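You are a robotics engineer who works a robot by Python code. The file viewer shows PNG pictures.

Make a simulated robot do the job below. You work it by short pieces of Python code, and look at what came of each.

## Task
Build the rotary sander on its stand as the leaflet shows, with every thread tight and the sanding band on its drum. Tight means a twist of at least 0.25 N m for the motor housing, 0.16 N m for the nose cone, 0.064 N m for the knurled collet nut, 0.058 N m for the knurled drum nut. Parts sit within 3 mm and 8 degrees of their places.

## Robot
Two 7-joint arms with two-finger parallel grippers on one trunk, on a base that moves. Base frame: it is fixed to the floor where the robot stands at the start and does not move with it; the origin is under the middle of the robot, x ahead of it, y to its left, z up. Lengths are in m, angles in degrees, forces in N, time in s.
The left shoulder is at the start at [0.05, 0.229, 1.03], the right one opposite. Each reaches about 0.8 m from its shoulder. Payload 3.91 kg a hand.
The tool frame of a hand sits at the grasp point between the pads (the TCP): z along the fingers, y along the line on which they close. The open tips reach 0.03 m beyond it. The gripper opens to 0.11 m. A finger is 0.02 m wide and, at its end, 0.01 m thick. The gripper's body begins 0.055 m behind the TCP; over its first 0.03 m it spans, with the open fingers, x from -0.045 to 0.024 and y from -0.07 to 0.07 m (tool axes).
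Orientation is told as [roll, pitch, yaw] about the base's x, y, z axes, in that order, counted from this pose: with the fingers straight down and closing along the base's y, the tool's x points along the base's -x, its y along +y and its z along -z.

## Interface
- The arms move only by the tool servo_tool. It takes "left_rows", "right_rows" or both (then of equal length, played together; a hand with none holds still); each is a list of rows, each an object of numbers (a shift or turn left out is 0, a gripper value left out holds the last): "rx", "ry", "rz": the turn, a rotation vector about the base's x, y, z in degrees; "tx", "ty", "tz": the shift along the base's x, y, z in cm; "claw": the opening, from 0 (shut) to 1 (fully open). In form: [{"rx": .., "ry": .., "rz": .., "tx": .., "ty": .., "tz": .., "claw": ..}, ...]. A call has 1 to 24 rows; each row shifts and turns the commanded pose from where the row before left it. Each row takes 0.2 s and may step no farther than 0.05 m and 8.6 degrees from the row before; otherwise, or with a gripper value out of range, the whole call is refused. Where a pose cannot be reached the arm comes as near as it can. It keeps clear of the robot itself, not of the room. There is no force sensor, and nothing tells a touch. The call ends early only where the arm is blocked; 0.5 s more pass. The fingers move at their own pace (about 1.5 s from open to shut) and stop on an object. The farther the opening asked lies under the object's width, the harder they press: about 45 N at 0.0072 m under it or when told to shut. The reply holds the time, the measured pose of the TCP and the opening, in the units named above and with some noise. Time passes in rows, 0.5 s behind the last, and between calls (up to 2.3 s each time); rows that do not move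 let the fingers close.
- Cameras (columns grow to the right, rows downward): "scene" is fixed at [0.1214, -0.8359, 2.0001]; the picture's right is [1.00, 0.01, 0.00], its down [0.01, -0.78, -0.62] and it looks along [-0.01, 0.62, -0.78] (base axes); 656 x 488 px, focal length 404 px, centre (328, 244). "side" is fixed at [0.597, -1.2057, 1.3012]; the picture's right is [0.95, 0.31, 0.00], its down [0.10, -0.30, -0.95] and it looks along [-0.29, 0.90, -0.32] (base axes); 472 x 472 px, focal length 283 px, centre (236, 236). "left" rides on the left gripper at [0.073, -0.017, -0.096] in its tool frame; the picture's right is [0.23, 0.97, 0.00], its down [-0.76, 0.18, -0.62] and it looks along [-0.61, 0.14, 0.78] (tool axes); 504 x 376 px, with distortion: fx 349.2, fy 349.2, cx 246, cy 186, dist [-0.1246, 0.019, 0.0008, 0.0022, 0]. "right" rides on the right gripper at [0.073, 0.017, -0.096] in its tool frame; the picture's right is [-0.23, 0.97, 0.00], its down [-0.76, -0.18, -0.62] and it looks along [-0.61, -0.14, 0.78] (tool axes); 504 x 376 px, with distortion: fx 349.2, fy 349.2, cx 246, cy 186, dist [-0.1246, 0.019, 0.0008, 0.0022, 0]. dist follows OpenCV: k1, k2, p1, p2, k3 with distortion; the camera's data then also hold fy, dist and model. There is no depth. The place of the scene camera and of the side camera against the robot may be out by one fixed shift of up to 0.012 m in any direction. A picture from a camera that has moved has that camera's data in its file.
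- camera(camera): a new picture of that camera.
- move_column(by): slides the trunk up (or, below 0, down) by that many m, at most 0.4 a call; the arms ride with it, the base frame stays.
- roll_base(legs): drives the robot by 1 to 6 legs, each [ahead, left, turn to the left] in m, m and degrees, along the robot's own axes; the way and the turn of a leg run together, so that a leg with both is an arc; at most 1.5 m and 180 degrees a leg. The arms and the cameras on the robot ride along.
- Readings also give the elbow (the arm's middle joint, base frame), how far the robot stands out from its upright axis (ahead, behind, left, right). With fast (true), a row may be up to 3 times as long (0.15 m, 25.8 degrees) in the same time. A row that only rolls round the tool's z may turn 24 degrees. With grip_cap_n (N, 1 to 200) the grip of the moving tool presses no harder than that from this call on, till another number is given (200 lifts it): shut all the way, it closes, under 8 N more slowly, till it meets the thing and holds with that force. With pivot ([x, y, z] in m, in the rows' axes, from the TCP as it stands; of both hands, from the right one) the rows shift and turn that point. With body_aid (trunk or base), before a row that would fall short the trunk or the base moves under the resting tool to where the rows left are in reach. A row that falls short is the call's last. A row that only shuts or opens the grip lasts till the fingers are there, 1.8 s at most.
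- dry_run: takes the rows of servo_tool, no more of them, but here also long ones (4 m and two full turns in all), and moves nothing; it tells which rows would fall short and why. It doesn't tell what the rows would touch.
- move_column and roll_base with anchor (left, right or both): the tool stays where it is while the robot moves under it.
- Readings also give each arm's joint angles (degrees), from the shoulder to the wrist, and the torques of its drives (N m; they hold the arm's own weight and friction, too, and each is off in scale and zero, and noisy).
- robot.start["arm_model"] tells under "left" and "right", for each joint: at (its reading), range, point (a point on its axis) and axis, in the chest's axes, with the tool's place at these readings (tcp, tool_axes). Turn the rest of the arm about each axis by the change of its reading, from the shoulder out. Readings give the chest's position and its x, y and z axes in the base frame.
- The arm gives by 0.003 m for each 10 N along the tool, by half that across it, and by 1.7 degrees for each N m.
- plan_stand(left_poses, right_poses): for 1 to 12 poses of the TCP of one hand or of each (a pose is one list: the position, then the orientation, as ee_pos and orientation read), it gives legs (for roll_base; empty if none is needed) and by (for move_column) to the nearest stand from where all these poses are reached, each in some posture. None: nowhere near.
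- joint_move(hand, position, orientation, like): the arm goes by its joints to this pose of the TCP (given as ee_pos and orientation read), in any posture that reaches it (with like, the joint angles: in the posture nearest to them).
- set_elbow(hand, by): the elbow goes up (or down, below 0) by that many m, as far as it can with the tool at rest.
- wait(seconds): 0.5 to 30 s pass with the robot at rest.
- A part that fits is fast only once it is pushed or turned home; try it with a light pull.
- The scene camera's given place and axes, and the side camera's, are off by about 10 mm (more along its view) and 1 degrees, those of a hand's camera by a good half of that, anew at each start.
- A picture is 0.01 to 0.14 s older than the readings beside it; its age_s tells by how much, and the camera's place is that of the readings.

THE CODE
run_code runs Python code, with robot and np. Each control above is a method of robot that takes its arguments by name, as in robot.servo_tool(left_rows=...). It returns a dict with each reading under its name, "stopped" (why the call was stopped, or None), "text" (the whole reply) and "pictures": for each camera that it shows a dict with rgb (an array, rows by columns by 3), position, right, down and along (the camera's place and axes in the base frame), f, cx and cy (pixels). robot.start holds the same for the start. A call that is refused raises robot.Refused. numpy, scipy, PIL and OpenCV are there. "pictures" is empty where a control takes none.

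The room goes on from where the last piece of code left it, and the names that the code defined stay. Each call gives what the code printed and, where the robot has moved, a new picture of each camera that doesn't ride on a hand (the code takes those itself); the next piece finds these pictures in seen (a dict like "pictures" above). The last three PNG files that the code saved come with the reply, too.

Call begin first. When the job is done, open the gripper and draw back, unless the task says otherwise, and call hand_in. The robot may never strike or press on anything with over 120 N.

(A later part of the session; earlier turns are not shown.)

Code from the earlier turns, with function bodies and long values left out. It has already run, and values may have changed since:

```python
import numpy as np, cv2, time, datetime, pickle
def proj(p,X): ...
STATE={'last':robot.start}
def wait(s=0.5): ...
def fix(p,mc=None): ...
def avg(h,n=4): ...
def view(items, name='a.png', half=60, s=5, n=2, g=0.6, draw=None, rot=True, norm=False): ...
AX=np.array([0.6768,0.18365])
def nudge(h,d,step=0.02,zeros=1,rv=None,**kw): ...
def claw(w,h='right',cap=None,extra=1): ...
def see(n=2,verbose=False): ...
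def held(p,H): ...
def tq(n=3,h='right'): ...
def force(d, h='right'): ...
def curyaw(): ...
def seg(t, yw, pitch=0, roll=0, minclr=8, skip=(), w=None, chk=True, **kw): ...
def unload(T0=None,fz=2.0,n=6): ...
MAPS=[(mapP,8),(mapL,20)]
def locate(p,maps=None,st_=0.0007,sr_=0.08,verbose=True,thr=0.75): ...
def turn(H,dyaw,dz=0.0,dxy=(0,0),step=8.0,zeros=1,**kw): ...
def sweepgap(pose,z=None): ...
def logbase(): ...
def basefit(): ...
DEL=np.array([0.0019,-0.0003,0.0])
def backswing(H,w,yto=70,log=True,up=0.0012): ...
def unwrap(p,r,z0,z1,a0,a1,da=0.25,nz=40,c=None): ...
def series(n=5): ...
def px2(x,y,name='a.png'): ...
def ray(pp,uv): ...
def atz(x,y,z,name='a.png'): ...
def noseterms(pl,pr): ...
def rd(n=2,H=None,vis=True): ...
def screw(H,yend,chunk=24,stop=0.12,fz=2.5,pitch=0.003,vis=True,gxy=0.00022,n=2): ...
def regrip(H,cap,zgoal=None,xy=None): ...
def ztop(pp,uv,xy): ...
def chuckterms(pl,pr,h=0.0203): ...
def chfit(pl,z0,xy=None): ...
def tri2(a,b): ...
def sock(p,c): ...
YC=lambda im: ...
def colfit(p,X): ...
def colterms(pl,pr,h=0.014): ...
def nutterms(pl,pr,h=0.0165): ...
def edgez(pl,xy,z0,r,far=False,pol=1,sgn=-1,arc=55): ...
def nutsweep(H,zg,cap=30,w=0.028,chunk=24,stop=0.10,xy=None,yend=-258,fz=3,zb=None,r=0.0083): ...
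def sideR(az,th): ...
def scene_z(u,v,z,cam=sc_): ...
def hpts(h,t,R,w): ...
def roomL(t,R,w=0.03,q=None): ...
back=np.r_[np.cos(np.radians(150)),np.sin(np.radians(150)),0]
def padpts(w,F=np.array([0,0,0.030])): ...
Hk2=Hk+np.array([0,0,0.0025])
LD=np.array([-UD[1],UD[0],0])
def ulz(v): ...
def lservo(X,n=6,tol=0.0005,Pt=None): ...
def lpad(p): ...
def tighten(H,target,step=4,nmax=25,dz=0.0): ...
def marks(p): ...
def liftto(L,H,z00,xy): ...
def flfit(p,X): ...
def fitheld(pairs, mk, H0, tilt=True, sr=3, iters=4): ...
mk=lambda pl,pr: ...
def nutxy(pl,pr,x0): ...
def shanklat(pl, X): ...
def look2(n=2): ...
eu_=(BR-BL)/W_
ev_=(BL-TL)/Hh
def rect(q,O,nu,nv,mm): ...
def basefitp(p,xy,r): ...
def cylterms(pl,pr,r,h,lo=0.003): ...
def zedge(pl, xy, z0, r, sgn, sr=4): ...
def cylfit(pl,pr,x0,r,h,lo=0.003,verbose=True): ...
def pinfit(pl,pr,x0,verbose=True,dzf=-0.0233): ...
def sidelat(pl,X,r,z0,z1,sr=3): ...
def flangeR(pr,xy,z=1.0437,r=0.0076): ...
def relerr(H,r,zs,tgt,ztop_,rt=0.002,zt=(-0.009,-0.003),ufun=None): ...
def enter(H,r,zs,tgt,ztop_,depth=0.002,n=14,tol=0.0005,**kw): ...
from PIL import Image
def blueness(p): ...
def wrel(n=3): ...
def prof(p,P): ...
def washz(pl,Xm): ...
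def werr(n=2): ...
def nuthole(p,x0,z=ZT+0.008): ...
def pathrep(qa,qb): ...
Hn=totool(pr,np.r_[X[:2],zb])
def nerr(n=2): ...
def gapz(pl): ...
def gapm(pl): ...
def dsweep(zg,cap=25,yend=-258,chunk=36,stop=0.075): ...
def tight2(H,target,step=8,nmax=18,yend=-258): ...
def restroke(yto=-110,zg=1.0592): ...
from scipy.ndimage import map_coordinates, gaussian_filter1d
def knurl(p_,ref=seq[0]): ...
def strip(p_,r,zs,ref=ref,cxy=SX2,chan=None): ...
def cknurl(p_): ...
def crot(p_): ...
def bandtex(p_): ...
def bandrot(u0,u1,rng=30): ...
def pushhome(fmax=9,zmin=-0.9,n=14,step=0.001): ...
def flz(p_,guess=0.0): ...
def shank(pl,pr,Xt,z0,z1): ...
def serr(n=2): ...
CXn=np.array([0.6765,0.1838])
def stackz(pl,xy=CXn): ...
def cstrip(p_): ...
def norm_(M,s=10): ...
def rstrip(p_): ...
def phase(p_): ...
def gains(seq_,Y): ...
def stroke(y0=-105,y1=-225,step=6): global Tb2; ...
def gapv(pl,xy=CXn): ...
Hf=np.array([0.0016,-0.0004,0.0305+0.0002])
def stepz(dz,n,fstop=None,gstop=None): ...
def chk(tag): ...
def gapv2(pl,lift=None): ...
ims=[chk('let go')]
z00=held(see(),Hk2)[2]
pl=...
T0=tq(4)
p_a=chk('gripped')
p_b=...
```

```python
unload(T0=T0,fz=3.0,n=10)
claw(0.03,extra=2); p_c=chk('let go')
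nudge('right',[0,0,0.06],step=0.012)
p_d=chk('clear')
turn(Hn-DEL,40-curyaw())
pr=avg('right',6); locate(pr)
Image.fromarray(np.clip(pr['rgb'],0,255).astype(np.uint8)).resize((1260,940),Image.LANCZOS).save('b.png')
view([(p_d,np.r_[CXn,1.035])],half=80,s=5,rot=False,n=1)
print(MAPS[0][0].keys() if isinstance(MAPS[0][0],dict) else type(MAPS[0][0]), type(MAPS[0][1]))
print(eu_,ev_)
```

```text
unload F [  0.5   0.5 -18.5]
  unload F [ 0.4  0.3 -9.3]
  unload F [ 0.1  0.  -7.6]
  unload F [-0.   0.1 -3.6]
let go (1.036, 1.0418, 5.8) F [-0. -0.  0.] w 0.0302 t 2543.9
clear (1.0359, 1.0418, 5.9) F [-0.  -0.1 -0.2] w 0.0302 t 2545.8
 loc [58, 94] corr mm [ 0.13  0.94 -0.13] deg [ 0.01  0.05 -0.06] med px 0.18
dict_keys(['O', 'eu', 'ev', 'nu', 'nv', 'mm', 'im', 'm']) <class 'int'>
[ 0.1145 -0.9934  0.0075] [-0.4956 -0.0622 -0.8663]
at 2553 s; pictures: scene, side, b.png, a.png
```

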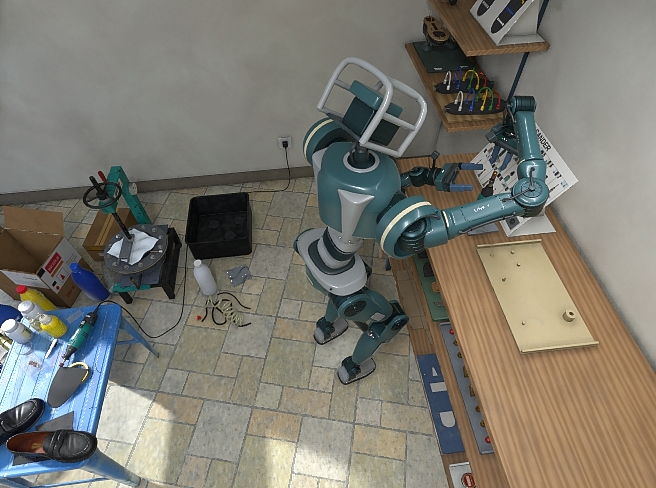

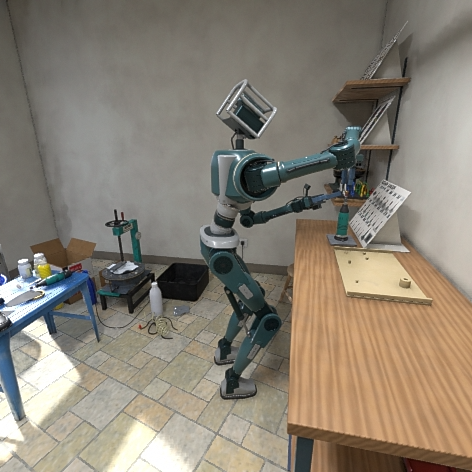

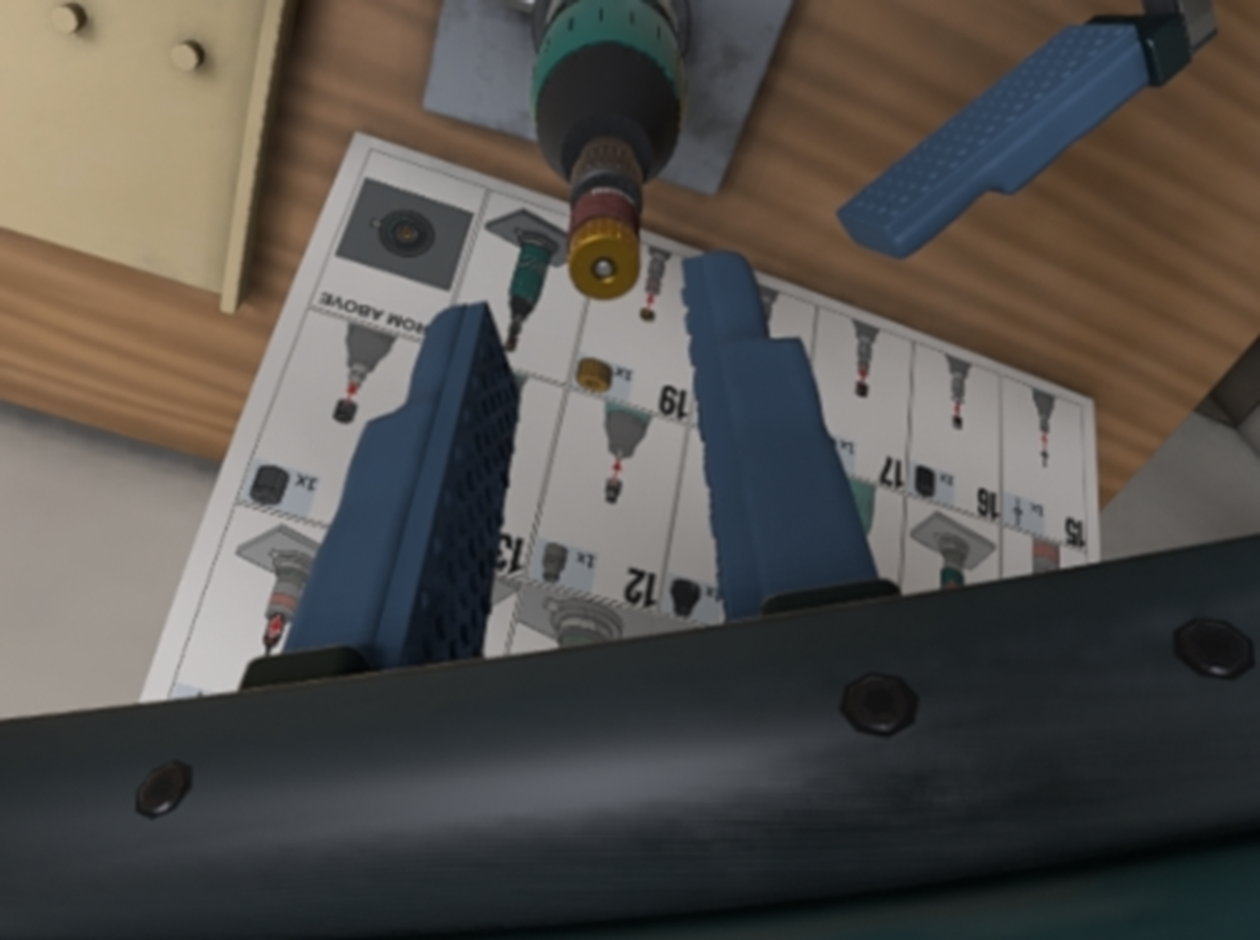

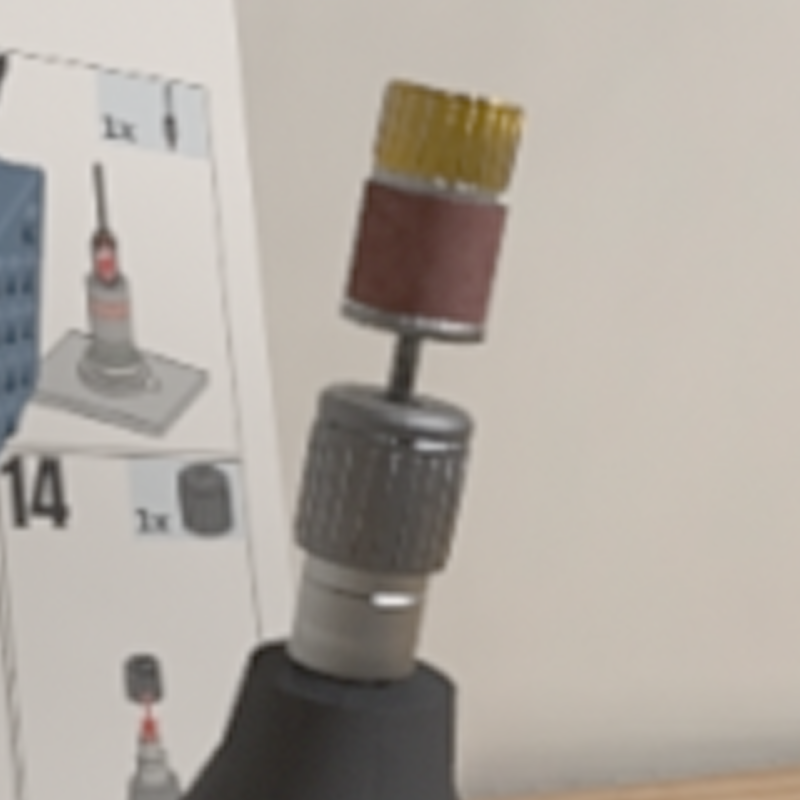

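```python
turn(Hn-DEL,-170-curyaw())
nudge('right',[0,0,0.01])
seg(np.array([0.67,0.06,1.14]),-170)
seg(np.array([0.65,-0.04,1.12]),-170)
claw(0.11,cap=200,extra=2)
print(STATE['last']['right_joint angles'],STATE['last']['right_ee_pos'])
wait(5)
p_e=chk('hands off')
nudge('left',back*0.10+[0,0,0.02],step=0.025)
wait(2)
r=STATE['last']; print(r['left_ee_pos'],r['left_gripper_width'],r['right_ee_pos'],r['right_gripper_width'],r['left_joint angles'])
pl=avg('left',6); locate(pl); print(gapv2(pl), edgez(pl,CXn,1.0175,0.0083))
Image.fromarray(np.clip(pl['rgb'],0,255).astype(np.uint8)).resize((1008,752),Image.LANCZOS).save('b.png')
sd=avg('side',4); uv=proj(fix(sd),np.array([[*AX,0.94]]))[0].astype(int)
Image.fromarray(np.clip(sd['rgb'],0,255).astype(np.uint8)[uv[1]-60:uv[1]+90,uv[0]-70:uv[0]+100]).resize((850,750),Image.LANCZOS).save('c.png')
```

```text
[133.7, 63.6, -112.7, 114.6, -66.2, 97.6, 68.5] [0.6494, -0.0375, 1.1169]
hands off (1.0359, 1.0418, 5.9) F [ 0.1  0.5 -6.1] w 0.1098 t 2569.5
[0.5111, 0.2468, 1.0553] 0.1097 [0.6494, -0.0375, 1.1169] 0.1098 [3.2, 22.6, -25.3, 124.6, -67.3, 21.3, -78.7]
 loc [0, 58] corr mm [-1.08 -0.33 -1.08] deg [-0.02  0.09 -0.06] med px 0.15
(1.0363, 1.0418, 5.5) 1.018441456164346
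at 2573 s; pictures: scene, side, b.png, c.png
```

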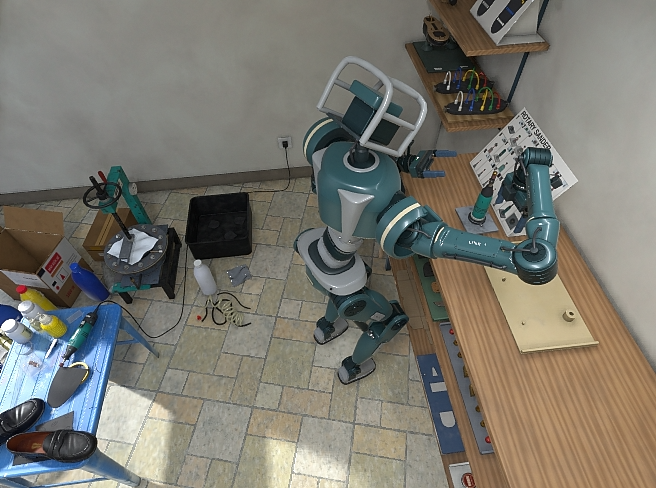

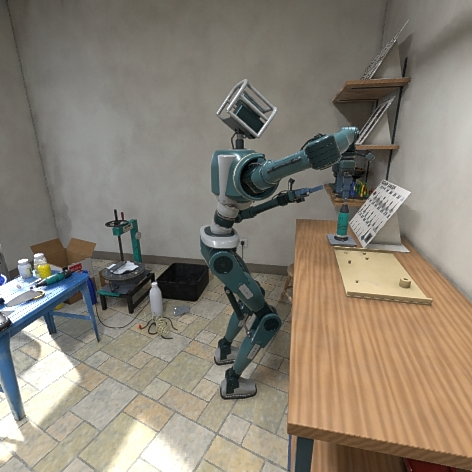

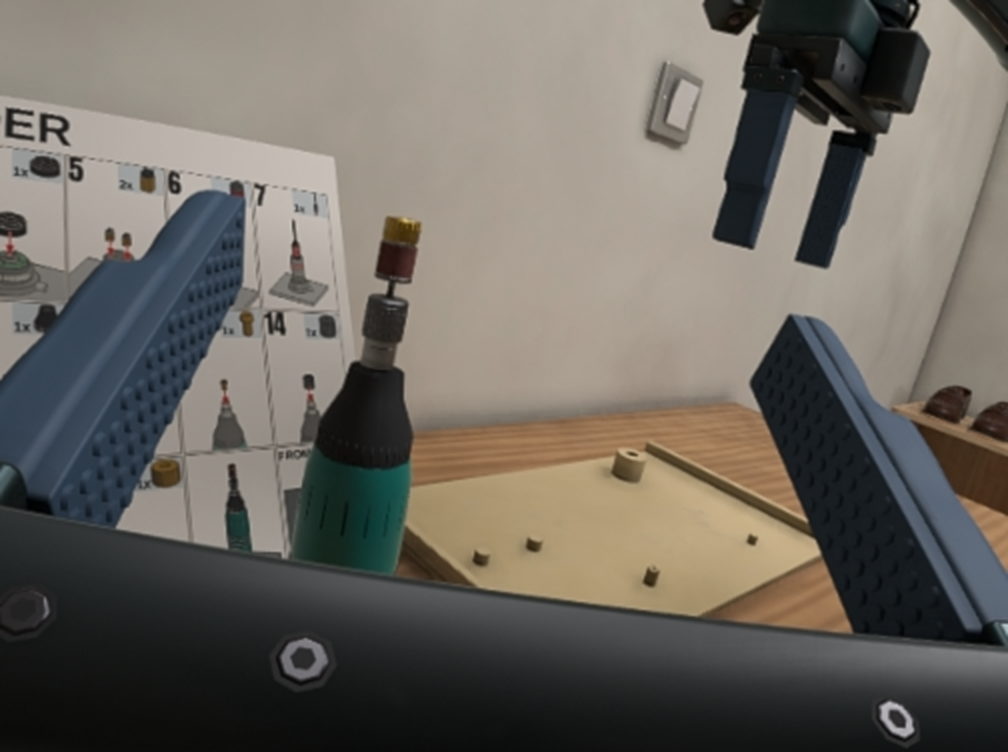

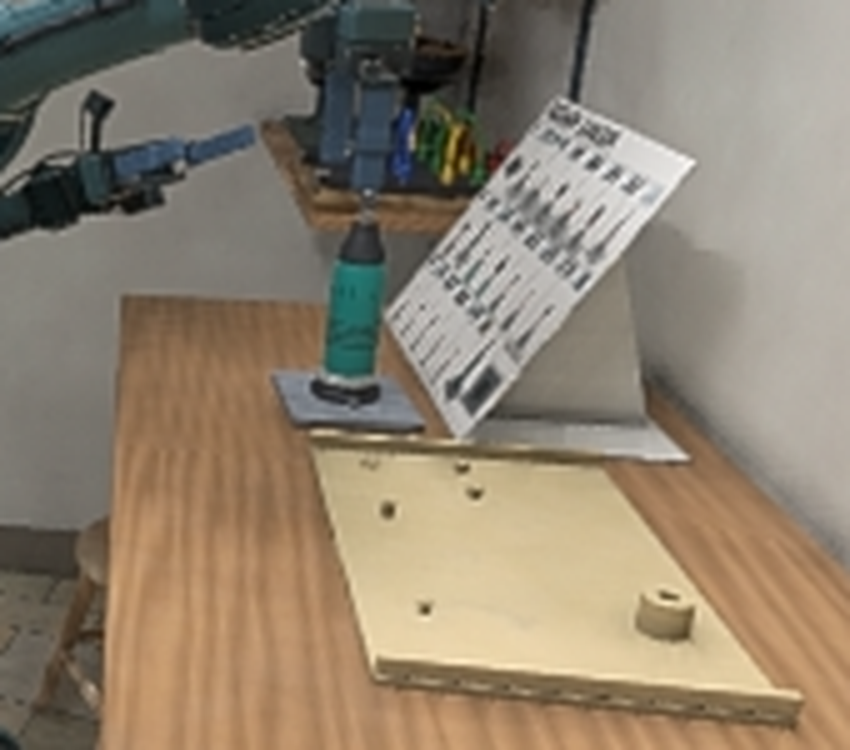

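Request:
hand_in()

```text
Handed in.
```

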